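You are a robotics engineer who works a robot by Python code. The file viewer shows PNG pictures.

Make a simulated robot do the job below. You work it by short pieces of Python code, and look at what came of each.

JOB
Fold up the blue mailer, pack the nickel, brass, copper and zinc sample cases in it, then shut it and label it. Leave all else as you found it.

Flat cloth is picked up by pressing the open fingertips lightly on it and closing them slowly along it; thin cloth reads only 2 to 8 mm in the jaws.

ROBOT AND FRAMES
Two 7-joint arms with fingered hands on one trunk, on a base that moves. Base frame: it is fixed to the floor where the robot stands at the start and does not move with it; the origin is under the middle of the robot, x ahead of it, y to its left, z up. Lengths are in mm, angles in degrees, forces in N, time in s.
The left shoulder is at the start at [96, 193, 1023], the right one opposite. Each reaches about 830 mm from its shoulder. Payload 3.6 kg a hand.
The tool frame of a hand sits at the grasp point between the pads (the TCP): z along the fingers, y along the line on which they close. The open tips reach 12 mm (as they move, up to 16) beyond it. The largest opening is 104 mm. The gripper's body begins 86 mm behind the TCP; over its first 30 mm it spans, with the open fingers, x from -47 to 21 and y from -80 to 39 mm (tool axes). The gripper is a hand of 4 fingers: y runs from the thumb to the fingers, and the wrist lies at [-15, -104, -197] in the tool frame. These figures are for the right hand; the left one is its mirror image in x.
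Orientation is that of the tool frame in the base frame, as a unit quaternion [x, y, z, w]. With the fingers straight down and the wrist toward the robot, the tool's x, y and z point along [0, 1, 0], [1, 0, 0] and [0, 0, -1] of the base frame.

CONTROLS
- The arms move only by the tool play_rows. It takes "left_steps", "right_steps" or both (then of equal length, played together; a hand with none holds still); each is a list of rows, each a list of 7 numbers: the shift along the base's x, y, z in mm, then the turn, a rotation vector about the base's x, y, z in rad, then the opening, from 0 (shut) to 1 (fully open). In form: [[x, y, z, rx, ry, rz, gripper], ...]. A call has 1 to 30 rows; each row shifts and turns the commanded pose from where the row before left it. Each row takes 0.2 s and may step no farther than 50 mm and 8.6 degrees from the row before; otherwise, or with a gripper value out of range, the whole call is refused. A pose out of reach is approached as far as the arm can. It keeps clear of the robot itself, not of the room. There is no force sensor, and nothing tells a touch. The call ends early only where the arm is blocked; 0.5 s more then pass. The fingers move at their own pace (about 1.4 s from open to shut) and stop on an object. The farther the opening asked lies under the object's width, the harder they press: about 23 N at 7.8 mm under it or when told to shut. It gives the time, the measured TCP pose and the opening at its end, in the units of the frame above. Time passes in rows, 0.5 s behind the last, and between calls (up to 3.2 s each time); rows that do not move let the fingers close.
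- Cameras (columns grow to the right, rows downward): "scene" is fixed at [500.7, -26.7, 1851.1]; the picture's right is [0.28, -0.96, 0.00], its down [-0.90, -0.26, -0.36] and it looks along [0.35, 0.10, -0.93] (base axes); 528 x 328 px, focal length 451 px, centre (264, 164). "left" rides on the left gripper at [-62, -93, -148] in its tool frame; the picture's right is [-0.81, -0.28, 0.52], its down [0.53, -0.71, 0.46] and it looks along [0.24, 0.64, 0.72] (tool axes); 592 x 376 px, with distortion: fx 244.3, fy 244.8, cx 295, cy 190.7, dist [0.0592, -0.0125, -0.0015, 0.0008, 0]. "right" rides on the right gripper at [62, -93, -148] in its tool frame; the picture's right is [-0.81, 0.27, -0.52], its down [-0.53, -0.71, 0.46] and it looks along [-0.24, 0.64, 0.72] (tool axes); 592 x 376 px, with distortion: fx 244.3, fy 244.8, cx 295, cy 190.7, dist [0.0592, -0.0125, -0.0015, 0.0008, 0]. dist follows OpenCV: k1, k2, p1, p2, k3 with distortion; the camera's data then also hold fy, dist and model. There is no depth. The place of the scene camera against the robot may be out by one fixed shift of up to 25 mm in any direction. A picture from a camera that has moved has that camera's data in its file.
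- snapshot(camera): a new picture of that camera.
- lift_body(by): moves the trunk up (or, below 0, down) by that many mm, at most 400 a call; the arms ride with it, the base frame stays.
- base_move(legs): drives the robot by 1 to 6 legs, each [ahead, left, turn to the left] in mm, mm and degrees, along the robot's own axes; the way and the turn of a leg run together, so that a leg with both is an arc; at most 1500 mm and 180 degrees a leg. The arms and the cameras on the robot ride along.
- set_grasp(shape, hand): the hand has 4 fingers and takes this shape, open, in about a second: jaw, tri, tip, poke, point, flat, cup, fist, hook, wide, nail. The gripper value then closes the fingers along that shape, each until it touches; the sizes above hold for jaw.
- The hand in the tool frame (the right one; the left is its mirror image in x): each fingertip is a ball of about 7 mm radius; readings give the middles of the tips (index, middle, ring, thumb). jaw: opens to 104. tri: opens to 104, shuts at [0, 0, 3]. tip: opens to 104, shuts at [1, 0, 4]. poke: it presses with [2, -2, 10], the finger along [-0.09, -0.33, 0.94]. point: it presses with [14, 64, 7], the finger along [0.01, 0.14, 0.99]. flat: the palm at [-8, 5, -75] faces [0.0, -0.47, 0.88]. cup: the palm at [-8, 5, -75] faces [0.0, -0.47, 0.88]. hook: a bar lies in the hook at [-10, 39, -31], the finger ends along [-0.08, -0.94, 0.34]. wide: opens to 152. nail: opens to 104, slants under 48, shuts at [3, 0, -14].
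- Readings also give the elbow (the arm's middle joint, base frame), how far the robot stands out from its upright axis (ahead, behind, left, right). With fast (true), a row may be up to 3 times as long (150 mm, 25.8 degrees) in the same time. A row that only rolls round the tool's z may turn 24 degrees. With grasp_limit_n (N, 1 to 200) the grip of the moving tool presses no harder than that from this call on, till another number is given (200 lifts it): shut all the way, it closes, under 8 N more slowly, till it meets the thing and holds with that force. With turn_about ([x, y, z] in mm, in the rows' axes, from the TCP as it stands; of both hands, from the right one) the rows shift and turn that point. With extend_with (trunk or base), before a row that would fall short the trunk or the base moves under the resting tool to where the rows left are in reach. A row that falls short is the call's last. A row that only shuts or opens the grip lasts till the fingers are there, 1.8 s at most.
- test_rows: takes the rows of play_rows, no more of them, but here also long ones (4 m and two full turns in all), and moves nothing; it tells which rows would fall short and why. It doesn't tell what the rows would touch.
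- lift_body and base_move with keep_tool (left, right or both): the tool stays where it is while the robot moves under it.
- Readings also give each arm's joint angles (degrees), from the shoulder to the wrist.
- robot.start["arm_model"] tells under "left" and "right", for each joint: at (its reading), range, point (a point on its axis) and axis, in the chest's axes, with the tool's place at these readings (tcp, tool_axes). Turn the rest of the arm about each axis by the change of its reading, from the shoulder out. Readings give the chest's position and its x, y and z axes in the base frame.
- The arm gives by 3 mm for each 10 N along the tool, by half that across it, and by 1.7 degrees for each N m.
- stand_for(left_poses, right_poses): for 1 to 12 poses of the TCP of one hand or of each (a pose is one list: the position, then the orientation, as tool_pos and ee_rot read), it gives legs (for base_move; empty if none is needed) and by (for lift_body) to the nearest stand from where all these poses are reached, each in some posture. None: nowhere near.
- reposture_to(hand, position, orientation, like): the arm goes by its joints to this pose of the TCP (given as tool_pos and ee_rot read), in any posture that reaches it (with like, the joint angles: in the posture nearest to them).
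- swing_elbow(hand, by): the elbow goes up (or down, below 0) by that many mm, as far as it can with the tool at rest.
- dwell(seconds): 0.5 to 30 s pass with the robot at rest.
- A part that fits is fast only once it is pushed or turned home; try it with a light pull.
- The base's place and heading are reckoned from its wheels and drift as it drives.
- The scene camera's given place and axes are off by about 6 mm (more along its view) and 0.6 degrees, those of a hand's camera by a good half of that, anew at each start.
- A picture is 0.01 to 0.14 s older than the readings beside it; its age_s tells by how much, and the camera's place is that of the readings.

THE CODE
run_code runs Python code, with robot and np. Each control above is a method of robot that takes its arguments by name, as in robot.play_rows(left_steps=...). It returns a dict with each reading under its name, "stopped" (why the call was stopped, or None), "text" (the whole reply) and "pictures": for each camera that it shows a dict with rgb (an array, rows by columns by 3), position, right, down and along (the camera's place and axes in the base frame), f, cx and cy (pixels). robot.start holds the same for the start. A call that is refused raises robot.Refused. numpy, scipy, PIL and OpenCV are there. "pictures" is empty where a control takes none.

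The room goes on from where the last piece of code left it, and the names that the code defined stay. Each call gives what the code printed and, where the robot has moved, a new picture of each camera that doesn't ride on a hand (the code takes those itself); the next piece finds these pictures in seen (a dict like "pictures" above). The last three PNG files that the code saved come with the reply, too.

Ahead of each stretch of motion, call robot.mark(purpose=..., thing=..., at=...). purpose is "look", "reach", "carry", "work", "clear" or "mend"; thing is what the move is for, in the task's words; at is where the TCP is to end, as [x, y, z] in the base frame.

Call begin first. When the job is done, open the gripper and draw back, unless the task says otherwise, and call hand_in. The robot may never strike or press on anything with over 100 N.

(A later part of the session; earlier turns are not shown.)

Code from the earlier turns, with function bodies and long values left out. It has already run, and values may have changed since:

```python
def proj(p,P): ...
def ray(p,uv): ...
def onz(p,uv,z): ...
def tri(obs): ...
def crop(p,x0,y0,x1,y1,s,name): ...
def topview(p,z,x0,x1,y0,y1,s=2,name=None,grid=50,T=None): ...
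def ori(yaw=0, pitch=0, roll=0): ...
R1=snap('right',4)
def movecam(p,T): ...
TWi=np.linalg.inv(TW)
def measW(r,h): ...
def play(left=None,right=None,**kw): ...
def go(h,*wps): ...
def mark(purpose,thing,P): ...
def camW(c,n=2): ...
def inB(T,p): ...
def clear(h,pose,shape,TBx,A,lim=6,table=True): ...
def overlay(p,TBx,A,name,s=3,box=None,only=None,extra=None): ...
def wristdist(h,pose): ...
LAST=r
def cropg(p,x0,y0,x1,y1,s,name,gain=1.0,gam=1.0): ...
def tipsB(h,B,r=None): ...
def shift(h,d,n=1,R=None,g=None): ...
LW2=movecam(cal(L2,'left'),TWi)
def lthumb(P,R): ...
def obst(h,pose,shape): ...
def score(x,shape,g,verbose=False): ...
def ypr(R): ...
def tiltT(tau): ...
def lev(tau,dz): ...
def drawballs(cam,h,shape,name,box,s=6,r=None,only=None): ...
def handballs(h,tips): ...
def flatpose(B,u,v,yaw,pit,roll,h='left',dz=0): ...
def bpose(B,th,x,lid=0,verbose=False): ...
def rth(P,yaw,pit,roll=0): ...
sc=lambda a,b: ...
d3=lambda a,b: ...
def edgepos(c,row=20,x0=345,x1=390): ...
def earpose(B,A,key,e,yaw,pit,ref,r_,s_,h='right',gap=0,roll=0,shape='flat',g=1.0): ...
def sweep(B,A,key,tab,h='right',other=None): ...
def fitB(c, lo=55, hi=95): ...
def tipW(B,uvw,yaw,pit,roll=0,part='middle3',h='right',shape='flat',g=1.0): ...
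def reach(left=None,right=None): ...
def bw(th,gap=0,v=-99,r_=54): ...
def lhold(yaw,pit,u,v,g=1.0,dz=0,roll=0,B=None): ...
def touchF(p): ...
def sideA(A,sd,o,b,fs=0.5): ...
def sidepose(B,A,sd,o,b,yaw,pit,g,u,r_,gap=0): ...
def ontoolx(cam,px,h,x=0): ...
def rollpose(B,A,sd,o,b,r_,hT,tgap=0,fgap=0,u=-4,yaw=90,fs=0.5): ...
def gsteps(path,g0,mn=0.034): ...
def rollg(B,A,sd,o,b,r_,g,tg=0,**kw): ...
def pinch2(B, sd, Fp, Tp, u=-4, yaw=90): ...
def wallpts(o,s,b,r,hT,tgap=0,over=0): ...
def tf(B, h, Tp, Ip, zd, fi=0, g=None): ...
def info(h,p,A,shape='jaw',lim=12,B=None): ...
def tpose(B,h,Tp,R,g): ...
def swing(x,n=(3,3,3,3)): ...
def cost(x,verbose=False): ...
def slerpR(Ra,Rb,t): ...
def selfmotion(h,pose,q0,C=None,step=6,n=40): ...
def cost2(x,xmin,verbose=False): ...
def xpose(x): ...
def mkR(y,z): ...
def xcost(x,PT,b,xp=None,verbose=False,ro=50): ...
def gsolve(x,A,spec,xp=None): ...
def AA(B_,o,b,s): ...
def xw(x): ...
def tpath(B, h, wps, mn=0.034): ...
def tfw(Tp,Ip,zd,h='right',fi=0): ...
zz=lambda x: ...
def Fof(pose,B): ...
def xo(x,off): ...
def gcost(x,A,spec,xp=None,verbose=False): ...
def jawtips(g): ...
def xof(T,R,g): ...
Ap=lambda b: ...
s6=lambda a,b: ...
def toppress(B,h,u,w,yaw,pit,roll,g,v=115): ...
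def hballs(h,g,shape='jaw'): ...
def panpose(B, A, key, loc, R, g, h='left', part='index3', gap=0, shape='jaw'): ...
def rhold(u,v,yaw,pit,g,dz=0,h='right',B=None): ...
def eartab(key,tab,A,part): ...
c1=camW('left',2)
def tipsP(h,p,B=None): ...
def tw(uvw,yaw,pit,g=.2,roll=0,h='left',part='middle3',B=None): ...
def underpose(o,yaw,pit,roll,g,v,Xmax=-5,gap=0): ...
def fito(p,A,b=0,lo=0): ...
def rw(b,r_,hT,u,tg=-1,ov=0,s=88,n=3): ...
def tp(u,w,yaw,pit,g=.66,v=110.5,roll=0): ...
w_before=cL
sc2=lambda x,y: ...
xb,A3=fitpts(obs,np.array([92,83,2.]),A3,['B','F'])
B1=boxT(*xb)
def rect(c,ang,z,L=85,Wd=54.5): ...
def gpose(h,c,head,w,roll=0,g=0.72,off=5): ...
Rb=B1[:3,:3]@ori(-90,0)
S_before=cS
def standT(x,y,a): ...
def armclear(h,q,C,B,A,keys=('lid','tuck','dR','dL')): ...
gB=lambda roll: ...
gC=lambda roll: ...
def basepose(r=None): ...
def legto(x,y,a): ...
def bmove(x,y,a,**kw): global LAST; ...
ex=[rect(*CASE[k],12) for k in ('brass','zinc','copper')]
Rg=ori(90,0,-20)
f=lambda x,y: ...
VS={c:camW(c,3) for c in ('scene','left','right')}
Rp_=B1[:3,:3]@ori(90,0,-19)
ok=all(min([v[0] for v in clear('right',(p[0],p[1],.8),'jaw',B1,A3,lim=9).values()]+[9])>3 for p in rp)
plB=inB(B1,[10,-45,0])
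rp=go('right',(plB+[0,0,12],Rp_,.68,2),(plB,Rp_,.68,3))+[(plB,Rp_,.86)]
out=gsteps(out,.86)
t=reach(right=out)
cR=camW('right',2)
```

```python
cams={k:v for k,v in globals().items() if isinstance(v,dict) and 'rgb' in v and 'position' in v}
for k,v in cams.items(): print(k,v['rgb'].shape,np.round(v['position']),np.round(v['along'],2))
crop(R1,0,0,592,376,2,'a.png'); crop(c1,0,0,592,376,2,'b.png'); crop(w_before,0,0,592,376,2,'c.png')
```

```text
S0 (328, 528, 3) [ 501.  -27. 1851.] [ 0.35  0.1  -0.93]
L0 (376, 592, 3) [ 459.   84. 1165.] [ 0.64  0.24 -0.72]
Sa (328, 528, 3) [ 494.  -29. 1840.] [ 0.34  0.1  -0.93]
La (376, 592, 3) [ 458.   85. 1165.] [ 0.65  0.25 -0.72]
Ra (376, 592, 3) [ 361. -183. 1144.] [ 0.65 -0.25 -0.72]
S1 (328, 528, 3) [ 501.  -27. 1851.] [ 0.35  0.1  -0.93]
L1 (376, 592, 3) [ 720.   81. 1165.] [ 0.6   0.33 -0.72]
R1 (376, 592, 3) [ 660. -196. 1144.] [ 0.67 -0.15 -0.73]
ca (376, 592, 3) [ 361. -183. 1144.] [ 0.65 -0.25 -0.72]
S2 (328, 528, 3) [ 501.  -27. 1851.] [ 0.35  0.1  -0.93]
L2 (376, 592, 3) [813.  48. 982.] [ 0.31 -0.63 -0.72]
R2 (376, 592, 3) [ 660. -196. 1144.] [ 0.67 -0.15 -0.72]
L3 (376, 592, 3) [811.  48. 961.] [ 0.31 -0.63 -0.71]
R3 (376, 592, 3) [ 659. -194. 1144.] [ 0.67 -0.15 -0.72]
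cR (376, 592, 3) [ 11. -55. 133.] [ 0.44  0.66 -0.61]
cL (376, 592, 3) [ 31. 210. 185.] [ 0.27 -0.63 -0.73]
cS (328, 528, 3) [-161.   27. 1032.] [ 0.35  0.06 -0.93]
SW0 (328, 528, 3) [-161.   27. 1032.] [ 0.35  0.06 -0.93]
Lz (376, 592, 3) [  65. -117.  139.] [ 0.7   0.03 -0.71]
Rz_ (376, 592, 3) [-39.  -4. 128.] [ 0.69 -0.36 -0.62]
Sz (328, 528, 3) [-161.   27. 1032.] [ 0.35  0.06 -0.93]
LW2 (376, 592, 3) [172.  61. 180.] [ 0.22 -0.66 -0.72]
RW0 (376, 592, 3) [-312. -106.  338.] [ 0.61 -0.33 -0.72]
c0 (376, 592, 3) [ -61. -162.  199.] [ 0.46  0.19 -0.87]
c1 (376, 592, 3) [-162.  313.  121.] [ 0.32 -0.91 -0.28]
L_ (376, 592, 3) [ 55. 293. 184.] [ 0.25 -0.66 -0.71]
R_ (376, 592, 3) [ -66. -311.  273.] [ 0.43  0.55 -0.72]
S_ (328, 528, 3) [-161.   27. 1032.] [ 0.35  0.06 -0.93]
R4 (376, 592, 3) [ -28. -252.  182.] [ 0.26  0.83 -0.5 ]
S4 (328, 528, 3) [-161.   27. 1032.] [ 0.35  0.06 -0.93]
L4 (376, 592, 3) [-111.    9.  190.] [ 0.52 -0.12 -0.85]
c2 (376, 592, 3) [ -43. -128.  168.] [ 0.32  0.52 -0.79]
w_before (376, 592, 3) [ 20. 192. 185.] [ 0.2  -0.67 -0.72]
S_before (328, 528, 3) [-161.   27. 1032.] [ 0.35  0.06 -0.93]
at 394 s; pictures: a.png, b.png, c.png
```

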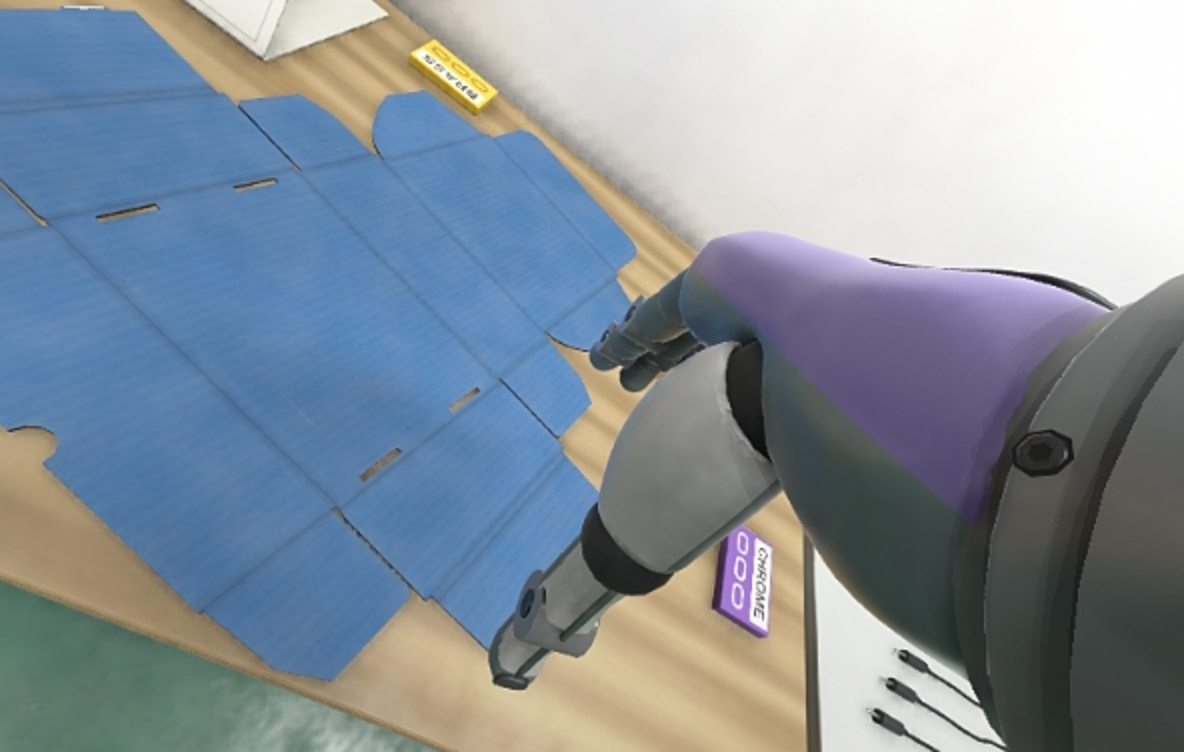

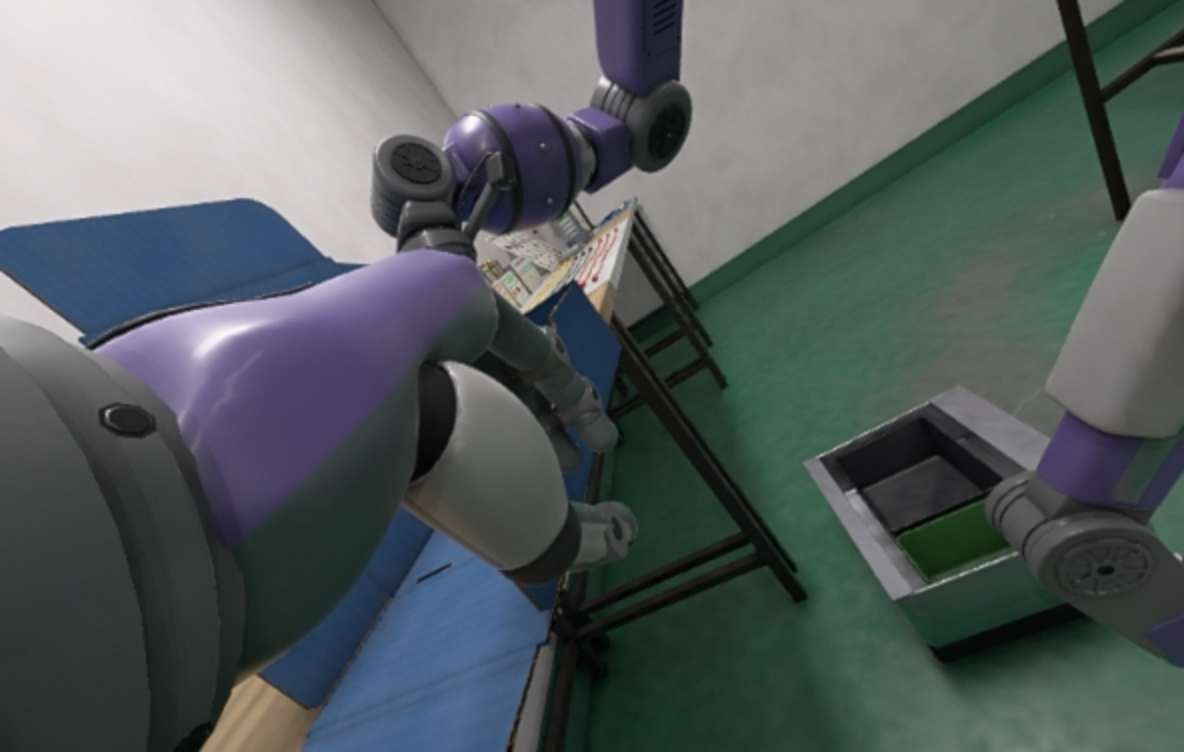

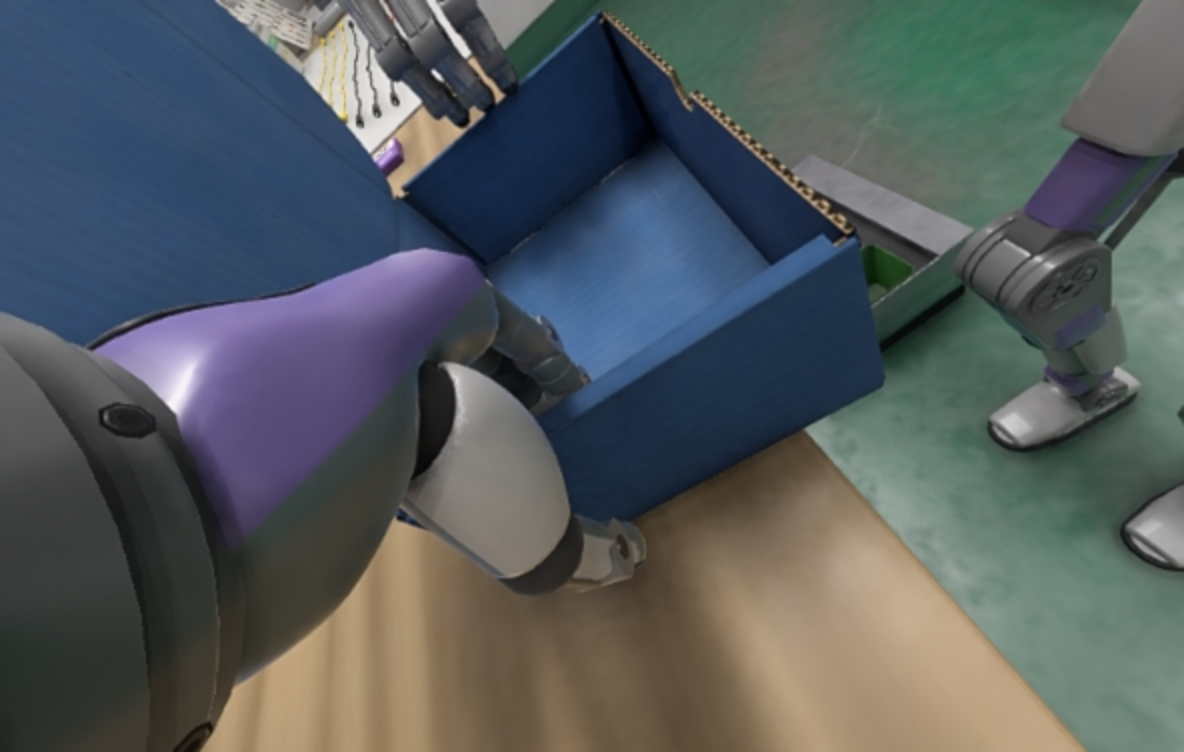

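```python
cl=camW('left',1); P,R=measW(LAST,'left'); Tn=np.eye(4); Tn[:3,:3]=R; Tn[:3,3]=P
def camat(P2,R2,cl=cl,Tn=Tn):
    T2=np.eye(4); T2[:3,:3]=R2; T2[:3,3]=P2; return movecam(cl,T2@np.linalg.inv(Tn))
co=camat(np.array([96.5,123.28,35.72]),Rb)
print(onz(co,[d3(423,229),d3(492,145),d3(500,240),d3(750,3),d3(490,345),d3(510,300)],-3).round(0))
v=ray(co,d3(290,100))[0]; Y=onz(co,d3(423,229),-3)[0][1]; print(co['position']+v*(Y-co['position'][1])/v[1])
crop(LW2,0,0,592,376,2,'a.png')
```

```text
[[ 525. -826.   -3.]
 [ 408. -894.   -3.]
 [ 363. -574.   -3.]
 [  48. -579.   -3.]
 [ 355. -380.   -3.]
 [ 336. -429.   -3.]]
[ 506.84 -825.91  148.57]
at 394 s; pictures: a.png
```

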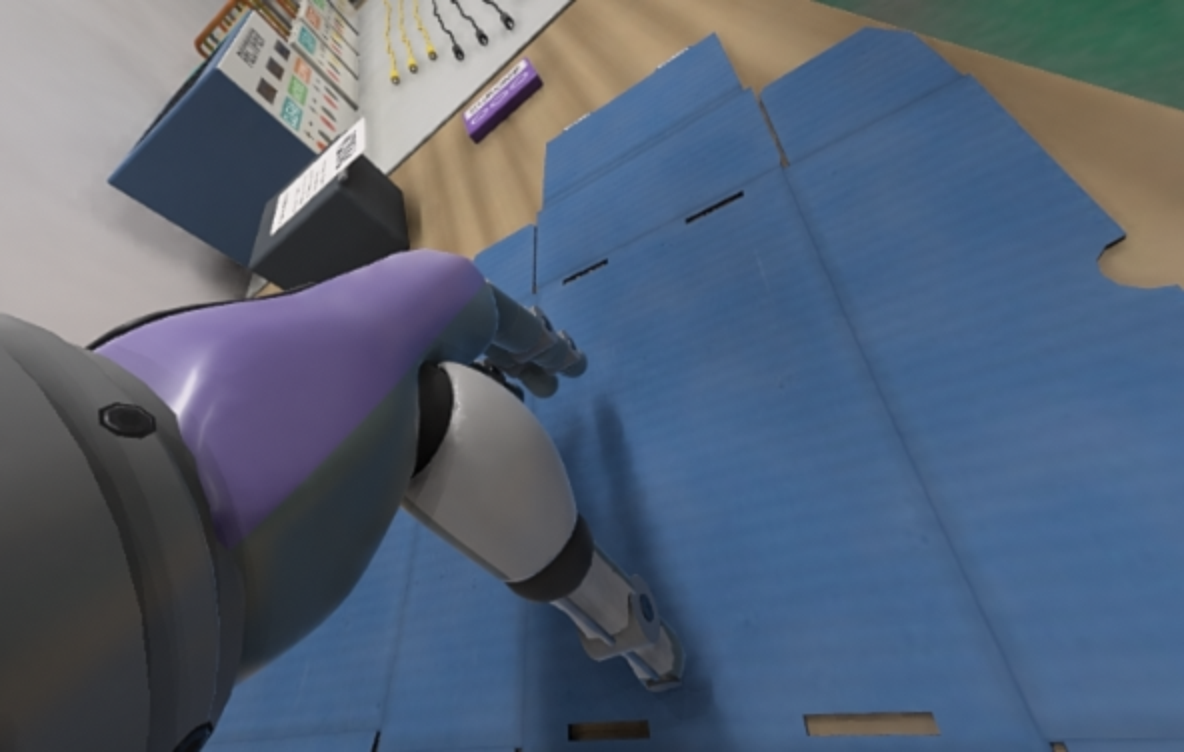

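```python
print(tri([(LW2,(218/2,66/2)),(co,d3(290,100))]))
print(onz(LW2,[(248/2,268/2),(408/2,250/2),(403/2,192/2)],-3).round(0))
v=ray(LW2,(110/2,182/2))[0]; Y=onz(LW2,(248/2,268/2),-3)[0][1]; print(LW2['position']+v*(Y-LW2['position'][1])/v[1])
v=ray(LW2,(218/2,66/2))[0]; print(LW2['position']+v*(Y-LW2['position'][1])/v[1])
print(proj(S_before,[[450,-600,150],[500,-620,150],[450,-650,0],[420,-620,0]]))
cropg(LW2,100,40,230,170,8,'a.png',gain=1.8,gam=0.7)
```

```text
(array([ 423.27, -643.63,  154.28]), [0.7135338322224033, 0.7135338322223823])
[[ 634. -669.   -3.]
 [ 341. -375.   -3.]
 [ 339. -492.   -3.]]
[ 631.26 -669.34  152.31]
[ 432.46 -669.34  152.6 ]
[[585.45  93.28]
 [592.41  75.32]
 [566.45 125.83]
 [555.16 134.82]]
at 394 s; pictures: a.png
```

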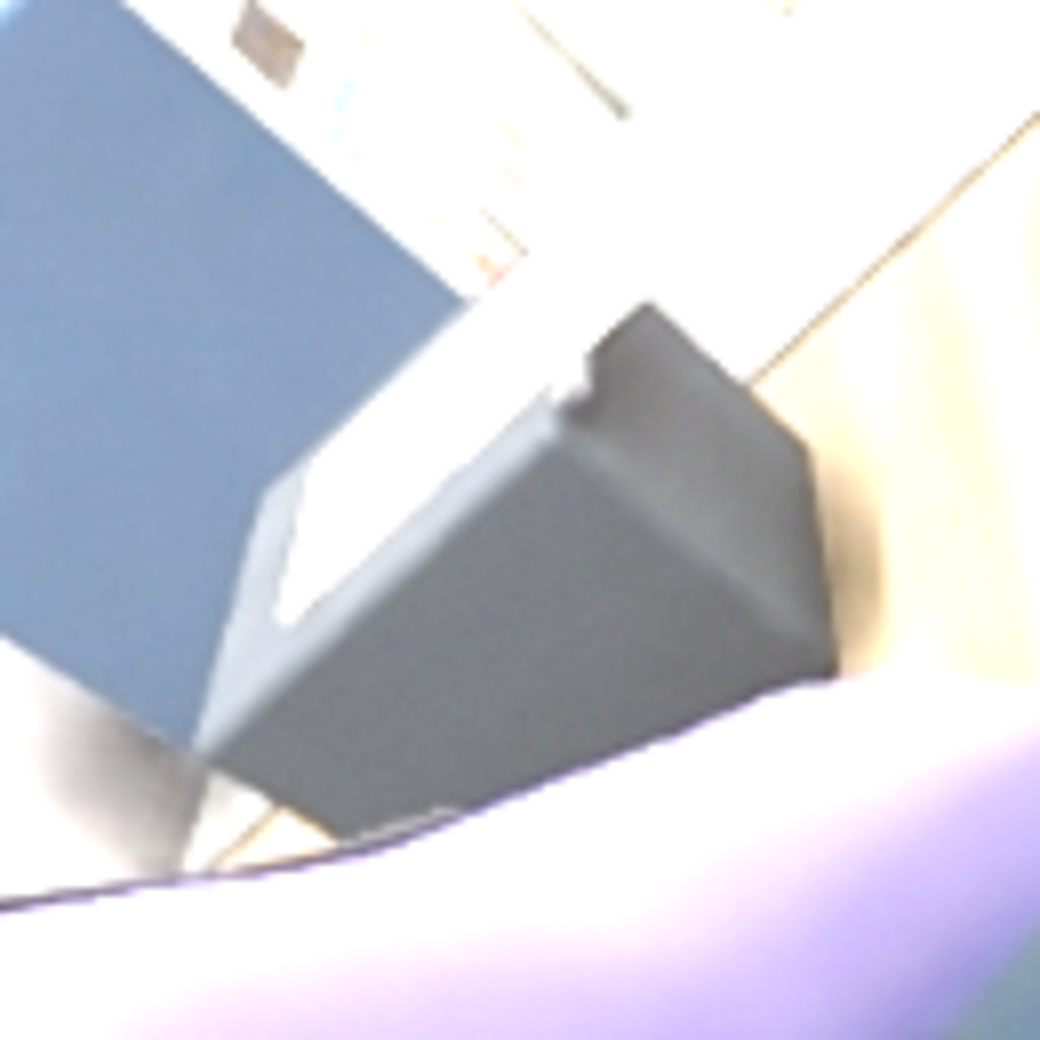

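```python
out=go('right',(plB+[-3,2,40],Rp_,.86,3),(plB+[-8,-8,95],Rp_,.86,2),(np.array([100,-100,126.]),ori(84,0,-17),.8,3),(np.array([130,-400,135.]),ori(60,0,-15),.72,7))
out=gsteps(out,.86)
bad=[(k,clear('right',p,'jaw',B1,A3,lim=6)) for k,p in enumerate(out) if k>3 and clear('right',p,'jaw',B1,A3,lim=6)]; print(bad)
t=reach(right=out); print(t)
if t.startswith('every') and not bad:
    mark('clear','brass sample case',out[-1][0])
    r=play(right=out); cS=camW('scene',4); cropg(cS,185,160,325,265,7,'a.png',gain=1.3,gam=0.85)
    print('elbow',inB(TWi,LAST['right_elbow']).round(0))
    mark('reach','copper sample case',np.array([513,-430,10.]))
    r=bmove(-114,-30,14); print('elbow',inB(TWi,LAST['right_elbow']).round(0))
    cR=camW('right',3); dispb=[np.array([[332,-492,z],[446,-492,z],[446,-367,z],[332,-367,z]]) for z in (75,-3)]
    overlay(cR,B1,A3,'c.png',s=3,extra=ex+dispb)
```

```text
[]
every row is in reach
t 398.4 stopped: None chest [355.3, -78.6, 1193.9]
right W [ 130.8  -398.9   133.52] err [ 0.8   1.1  -1.48] [ 0.21 -0.06  0.19] w 77.3 q [38.5, 64.2, 1.7, 98.0, -91.1, 73.9, 120.8] 
   tips [[5.8, 46.3, 3.6], [-11.7, 45.8, 3.5], [-27.8, 45.6, -0.1], [-0.5, -47.6, 2.3]]
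elbow [-232. -474.  255.]
leg [229.1 -55.8  15. ]
t 400.5 stopped: None chest [583.1, -59.6, 1194.4]
left W [181.95 407.77 109.22] err [0. 0. 0.] [0. 0. 0.] w 73.8 q [133.9, 95.3, -120.2, 114.5, -73.6, 48.3, 139.3] 
   tips [[-5.7, 43.2, 4.0], [11.1, 43.2, 4.0], [28.0, 42.6, 0.3], [0.7, -43.2, 4.0]]
right W [ 448.45 -285.63  133.42] err [0. 0. 0.] [0. 0. 0.] w 77.3 q [38.5, 64.2, 1.6, 98.2, -91.3, 73.9, 120.9] 
   tips [[5.8, 46.3, 3.6], [-11.7, 45.8, 3.5], [-27.8, 45.6, -0.1], [-0.5, -47.6, 2.3]]
base [-116.2  -26.7   14. ] [545.0, 260.0, 568.0, 565.0]
elbow [ 116. -455.  257.]
at 400 s; pictures: scene, a.png, c.png
```

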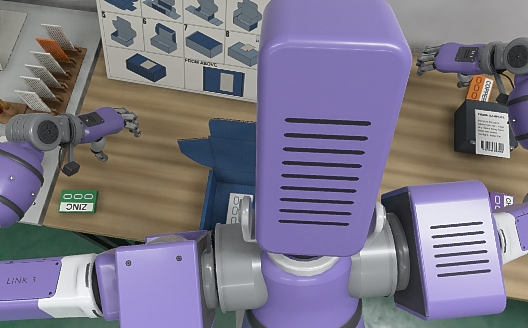

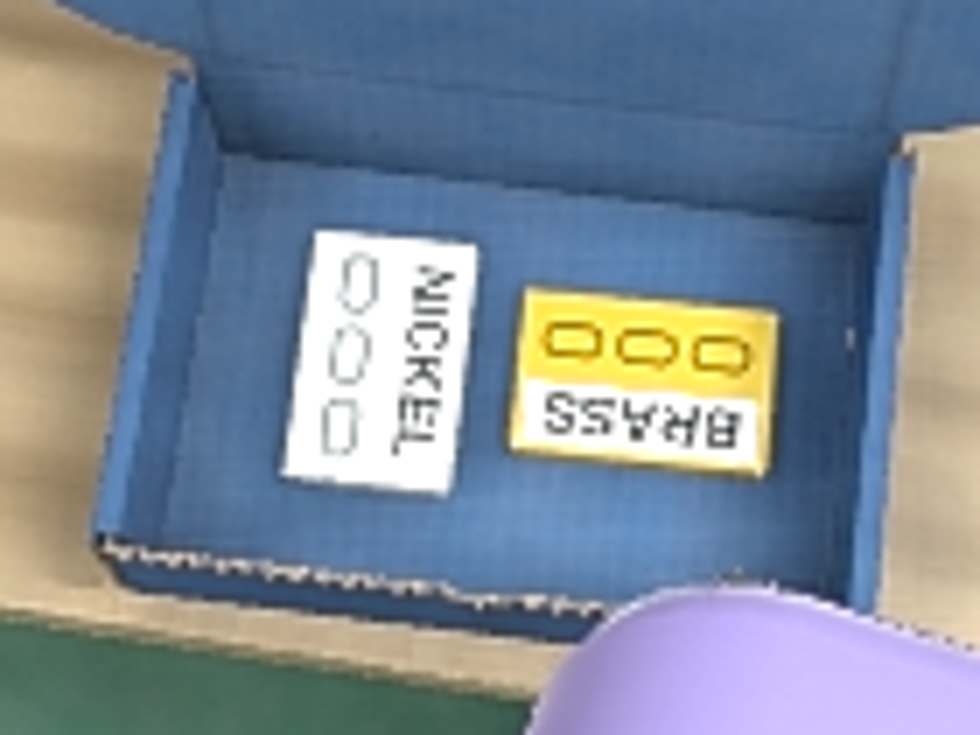

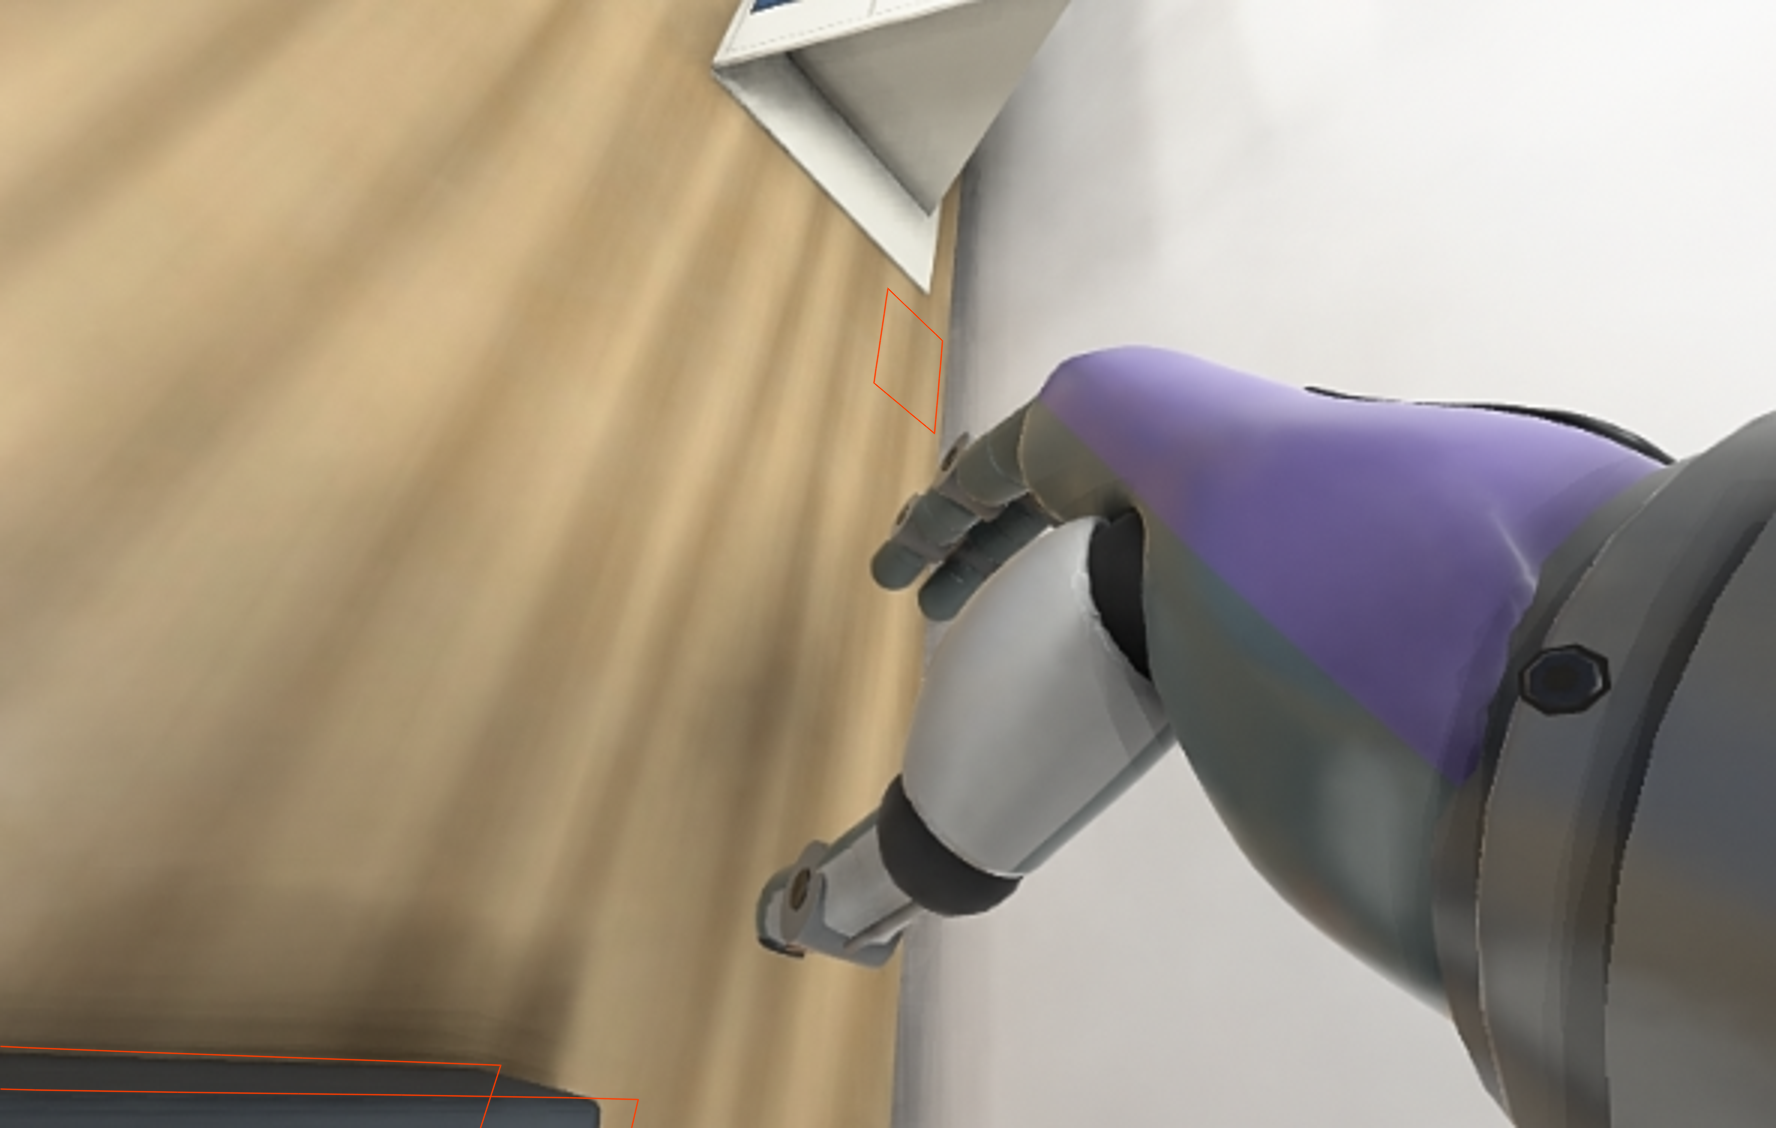

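```python
Rg=ori(75,0,-16); gCo=(np.array([512,-430,9.3]),Rg,.72)
print(info('right',gCo,A3))
hv=(gCo[0]+[-2,2,38],Rg,.72)
rp=go('right',(np.array([497,-395,105.]),Rg,.72,4),(*hv,3))
print([(wristdist('right',p),obst('right',p,'jaw')) for p in rp])
t=reach(right=rp+[gCo]); print(t)
if t.startswith('every'):
    r=play(right=rp); print('elbow',inB(TWi,LAST['right_elbow']).round(0))
    cR=camW('right',3); overlay(cR,None,{},'a.png',s=3,extra=ex+dispb); topview(cR,12,440,590,-500,-360,s=6,name='b.png',grid=10)
```

```text
P[ 512. -430.    9.] g0.72 wr[ 447. -520.  203.] wd586 {'table': (0.2, 'index3')} {'disp': (17, 'thball')}
[(455, {}), (482, {}), (511, {}), (532, {}), (549, {}), (564, {}), (573, {})]
every row is in reach
t 402.9 stopped: None chest [582.8, -59.7, 1194.5]
right W [ 508.68 -429.4    48.12] err [-1.32 -1.4   0.82] [ 0.11  0.08 -0.13] w 75.2 q [60.7, 57.2, -9.1, 47.1, -90.8, 79.0, 79.8] 
   tips [[5.7, 44.8, 4.1], [-11.5, 43.5, 3.3], [-27.8, 45.6, -0.1], [-0.4, -46.5, 2.3]]
elbow [ 173. -416.  255.]
at 403 s; pictures: scene, a.png, b.png
```

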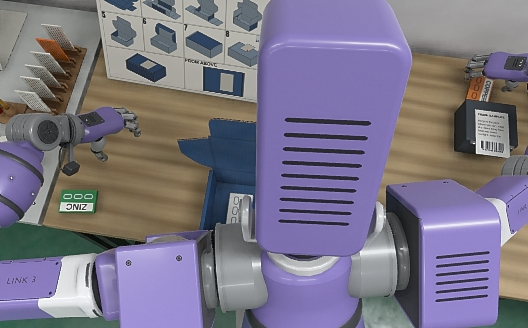

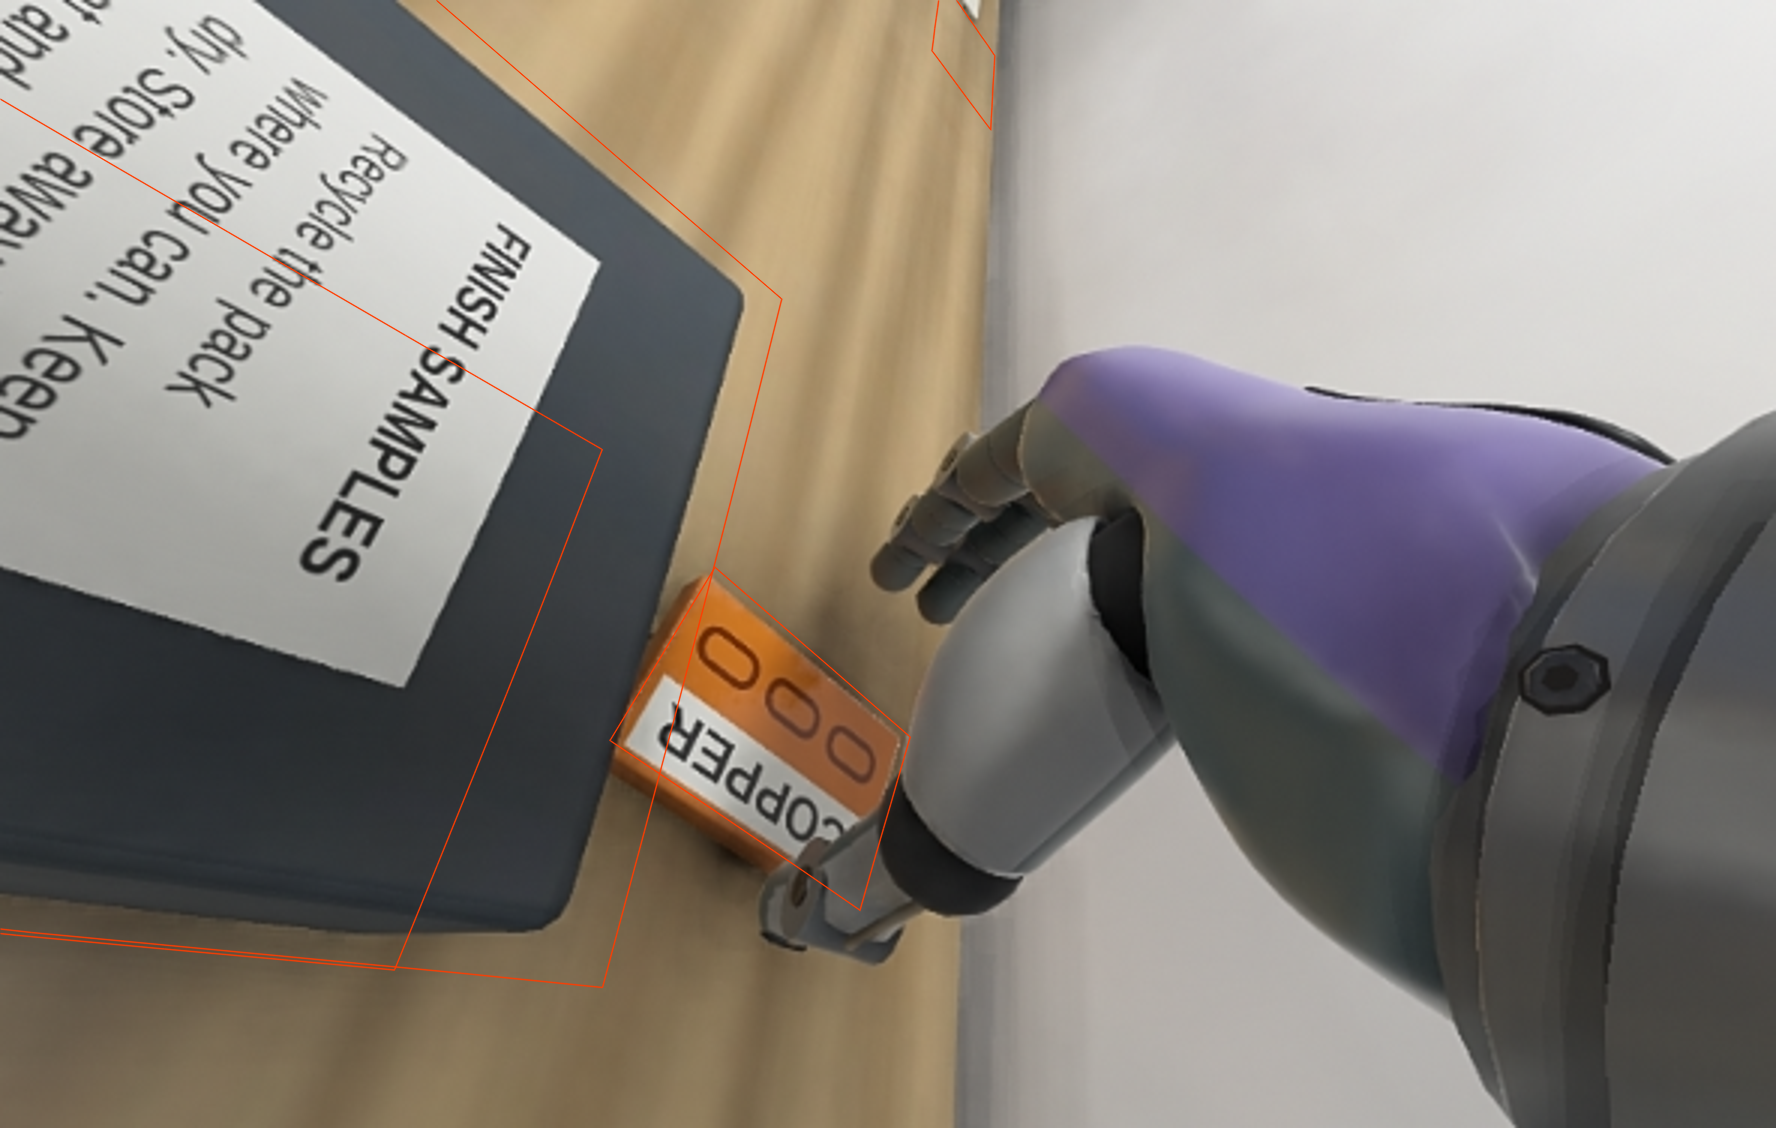

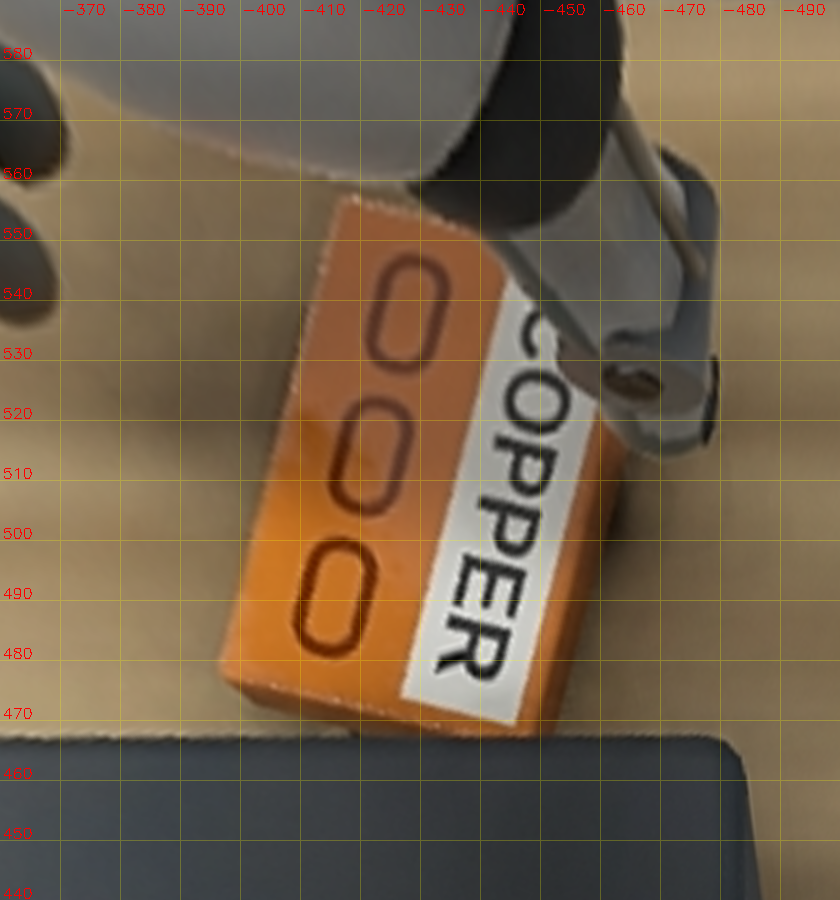

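```python
cLab1=cR
Rg=ori(75.7,0,-15); P=np.array([511.5,-431.5,8.0])
t=reach(right=go('right',(P,Rg,.66,4))); print(t)
if t.startswith('every'):
    rp=go('right',(P,Rg,.72,4)); rp[-1]=(P,Rg,.66)
    r=play(right=rp+[(P,Rg,0.40)]); T=tipsB('right',np.eye(4)); print(T.round(1)); gCo_meas=measW(LAST,'right')
    if 58<np.linalg.norm(T[0]-T[3])<69:
        mark('carry','copper sample case',inB(B1,[5,-42,27]))
        r=play(right=go('right',shift('right',[0,6,42],3)))
        cR=camW('right',2); cropg(cR,130,100,450,376,4,'a.png')
```

```text
every row is in reach
t 405.2 stopped: None chest [581.4, -60.4, 1195.1]
right W [ 510.96 -431.83   11.02] err [-0.54 -0.33  3.02] [ 0.49 -0.17 -0.07] w 48.0 q [67.6, 52.7, -12.3, 32.7, -92.6, 78.6, 69.9] 
   tips [[5.4, 35.3, 3.8], [-10.9, 35.2, 4.2], [-27.9, 29.6, 0.7], [1.1, -28.9, 3.7]]
[[ 515.6 -396.5    6.3]
 [ 531.  -400.6   10.1]
 [ 544.6 -410.    17.9]
 [ 503.7 -459.8    6.9]]
t 406.3 stopped: None chest [581.8, -60.7, 1195.0]
right W [ 508.92 -425.4    50.52] err [-2.58  0.1   0.52] [-0.08 -0.06 -0.03] w 47.7 q [62.7, 57.0, -11.1, 46.1, -90.7, 80.0, 80.0] 
   tips [[5.4, 32.5, 3.9], [-11.3, 33.2, 3.8], [-27.0, 28.0, -0.5], [0.0, -31.2, 3.1]]
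at 406 s; pictures: scene, a.png
```

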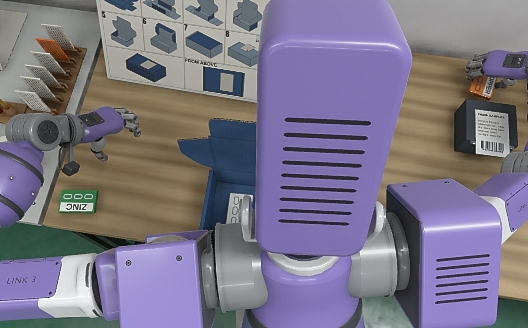

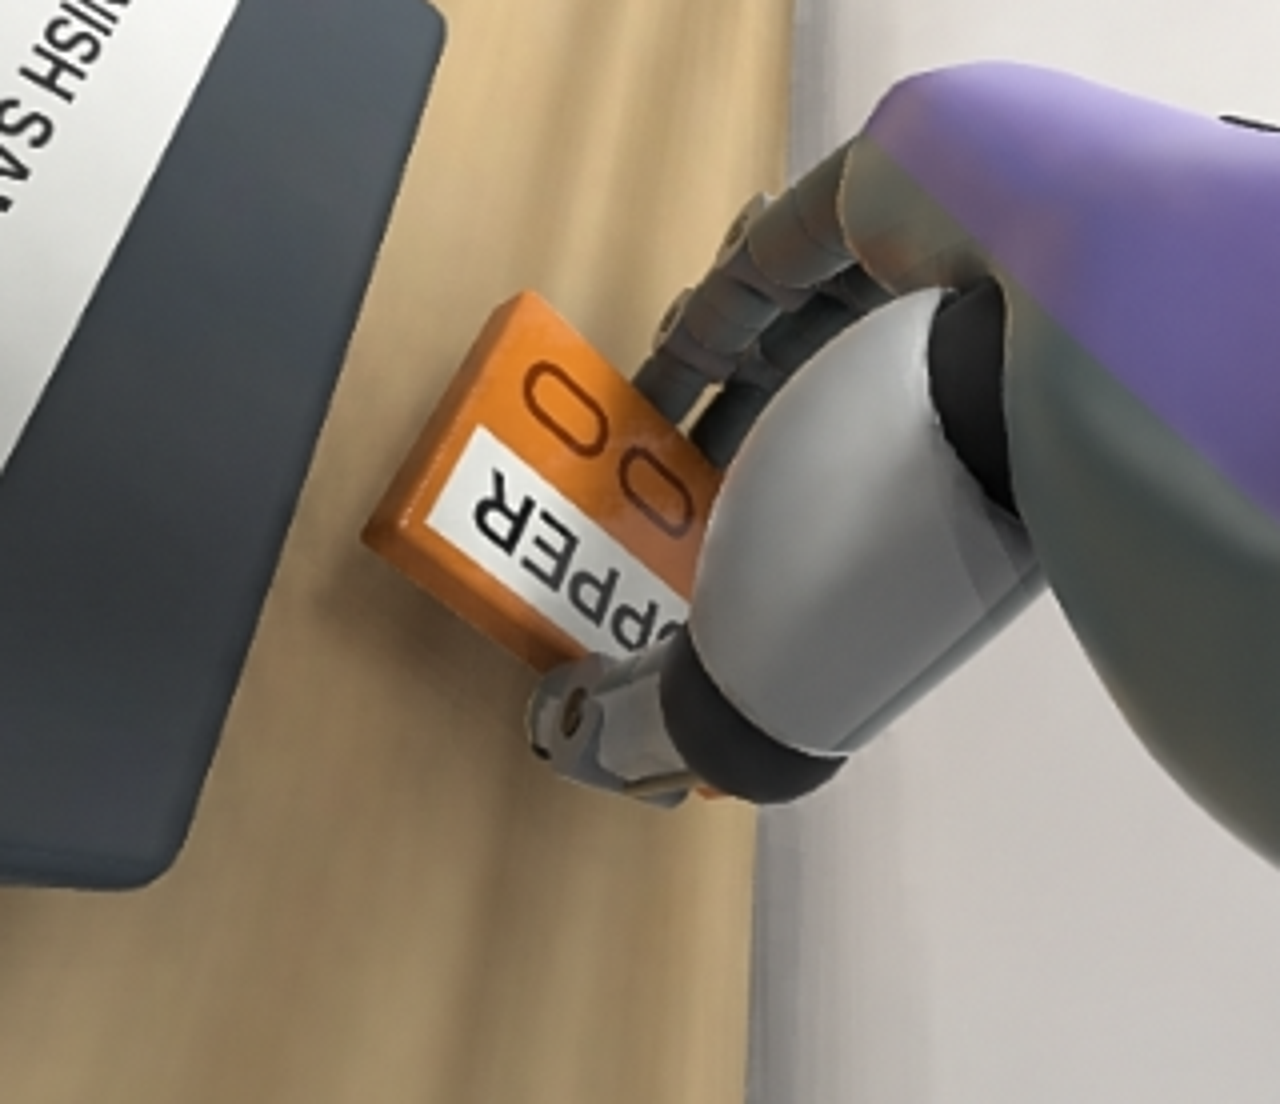

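```python
rp=go('right',shift('right',[-6,30,55],2),(np.array([478,-325,132.]),Rg,0.40,3))
print([obst('right',p,'jaw') for p in rp])
r=play(right=rp)
cLab2=camW('right',3)
r=bmove(-358,82,0)
VS={c:camW(c,3) for c in ('scene','left','right')}
overlay(VS['scene'],B1,A3,'a.png',s=4,box=(120,60,430,328)); overlay(VS['left'],B1,A3,'b.png',s=3,extra=ex); overlay(VS['right'],B1,A3,'c.png',s=3,extra=ex)
```

```text
[{}, {}, {}, {}, {}]
t 407.7 stopped: None chest [581.7, -60.6, 1195.5]
right W [ 478.88 -322.63  134.42] err [0.88 2.37 2.42] [-0.18 -0.04 -0.16] w 47.7 q [48.2, 62.6, -2.7, 85.1, -90.8, 78.3, 111.7] 
   tips [[5.4, 32.5, 3.9], [-11.3, 34.0, 3.9], [-27.1, 27.3, -0.5], [0.0, -31.2, 3.1]]
leg [-227.8  137.7  -14. ]
t 410.1 stopped: None chest [334.8, 1.3, 1194.8]
left W [ 41.64 426.11 109.92] err [0. 0. 0.] [0. 0. 0.] w 73.8 q [133.9, 95.2, -120.3, 114.4, -73.6, 48.2, 139.3] 
   tips [[-5.7, 43.2, 4.0], [11.1, 43.2, 4.0], [28.0, 42.6, 0.3], [0.7, -43.2, 4.0]]
right W [ 146.62 -356.67  134.12] err [0. 0. 0.] [0. 0. 0.] w 47.7 q [48.3, 62.5, -2.7, 84.9, -90.6, 78.4, 111.4] 
   tips [[5.4, 32.5, 3.9], [-11.3, 34.0, 3.9], [-26.6, 25.8, 0.5], [0.0, -31.2, 3.1]]
base [-355.7   83.7   -0.4] [559.0, 260.0, 568.0, 588.0]
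at 410 s; pictures: scene, a.png, b.png, c.png
```

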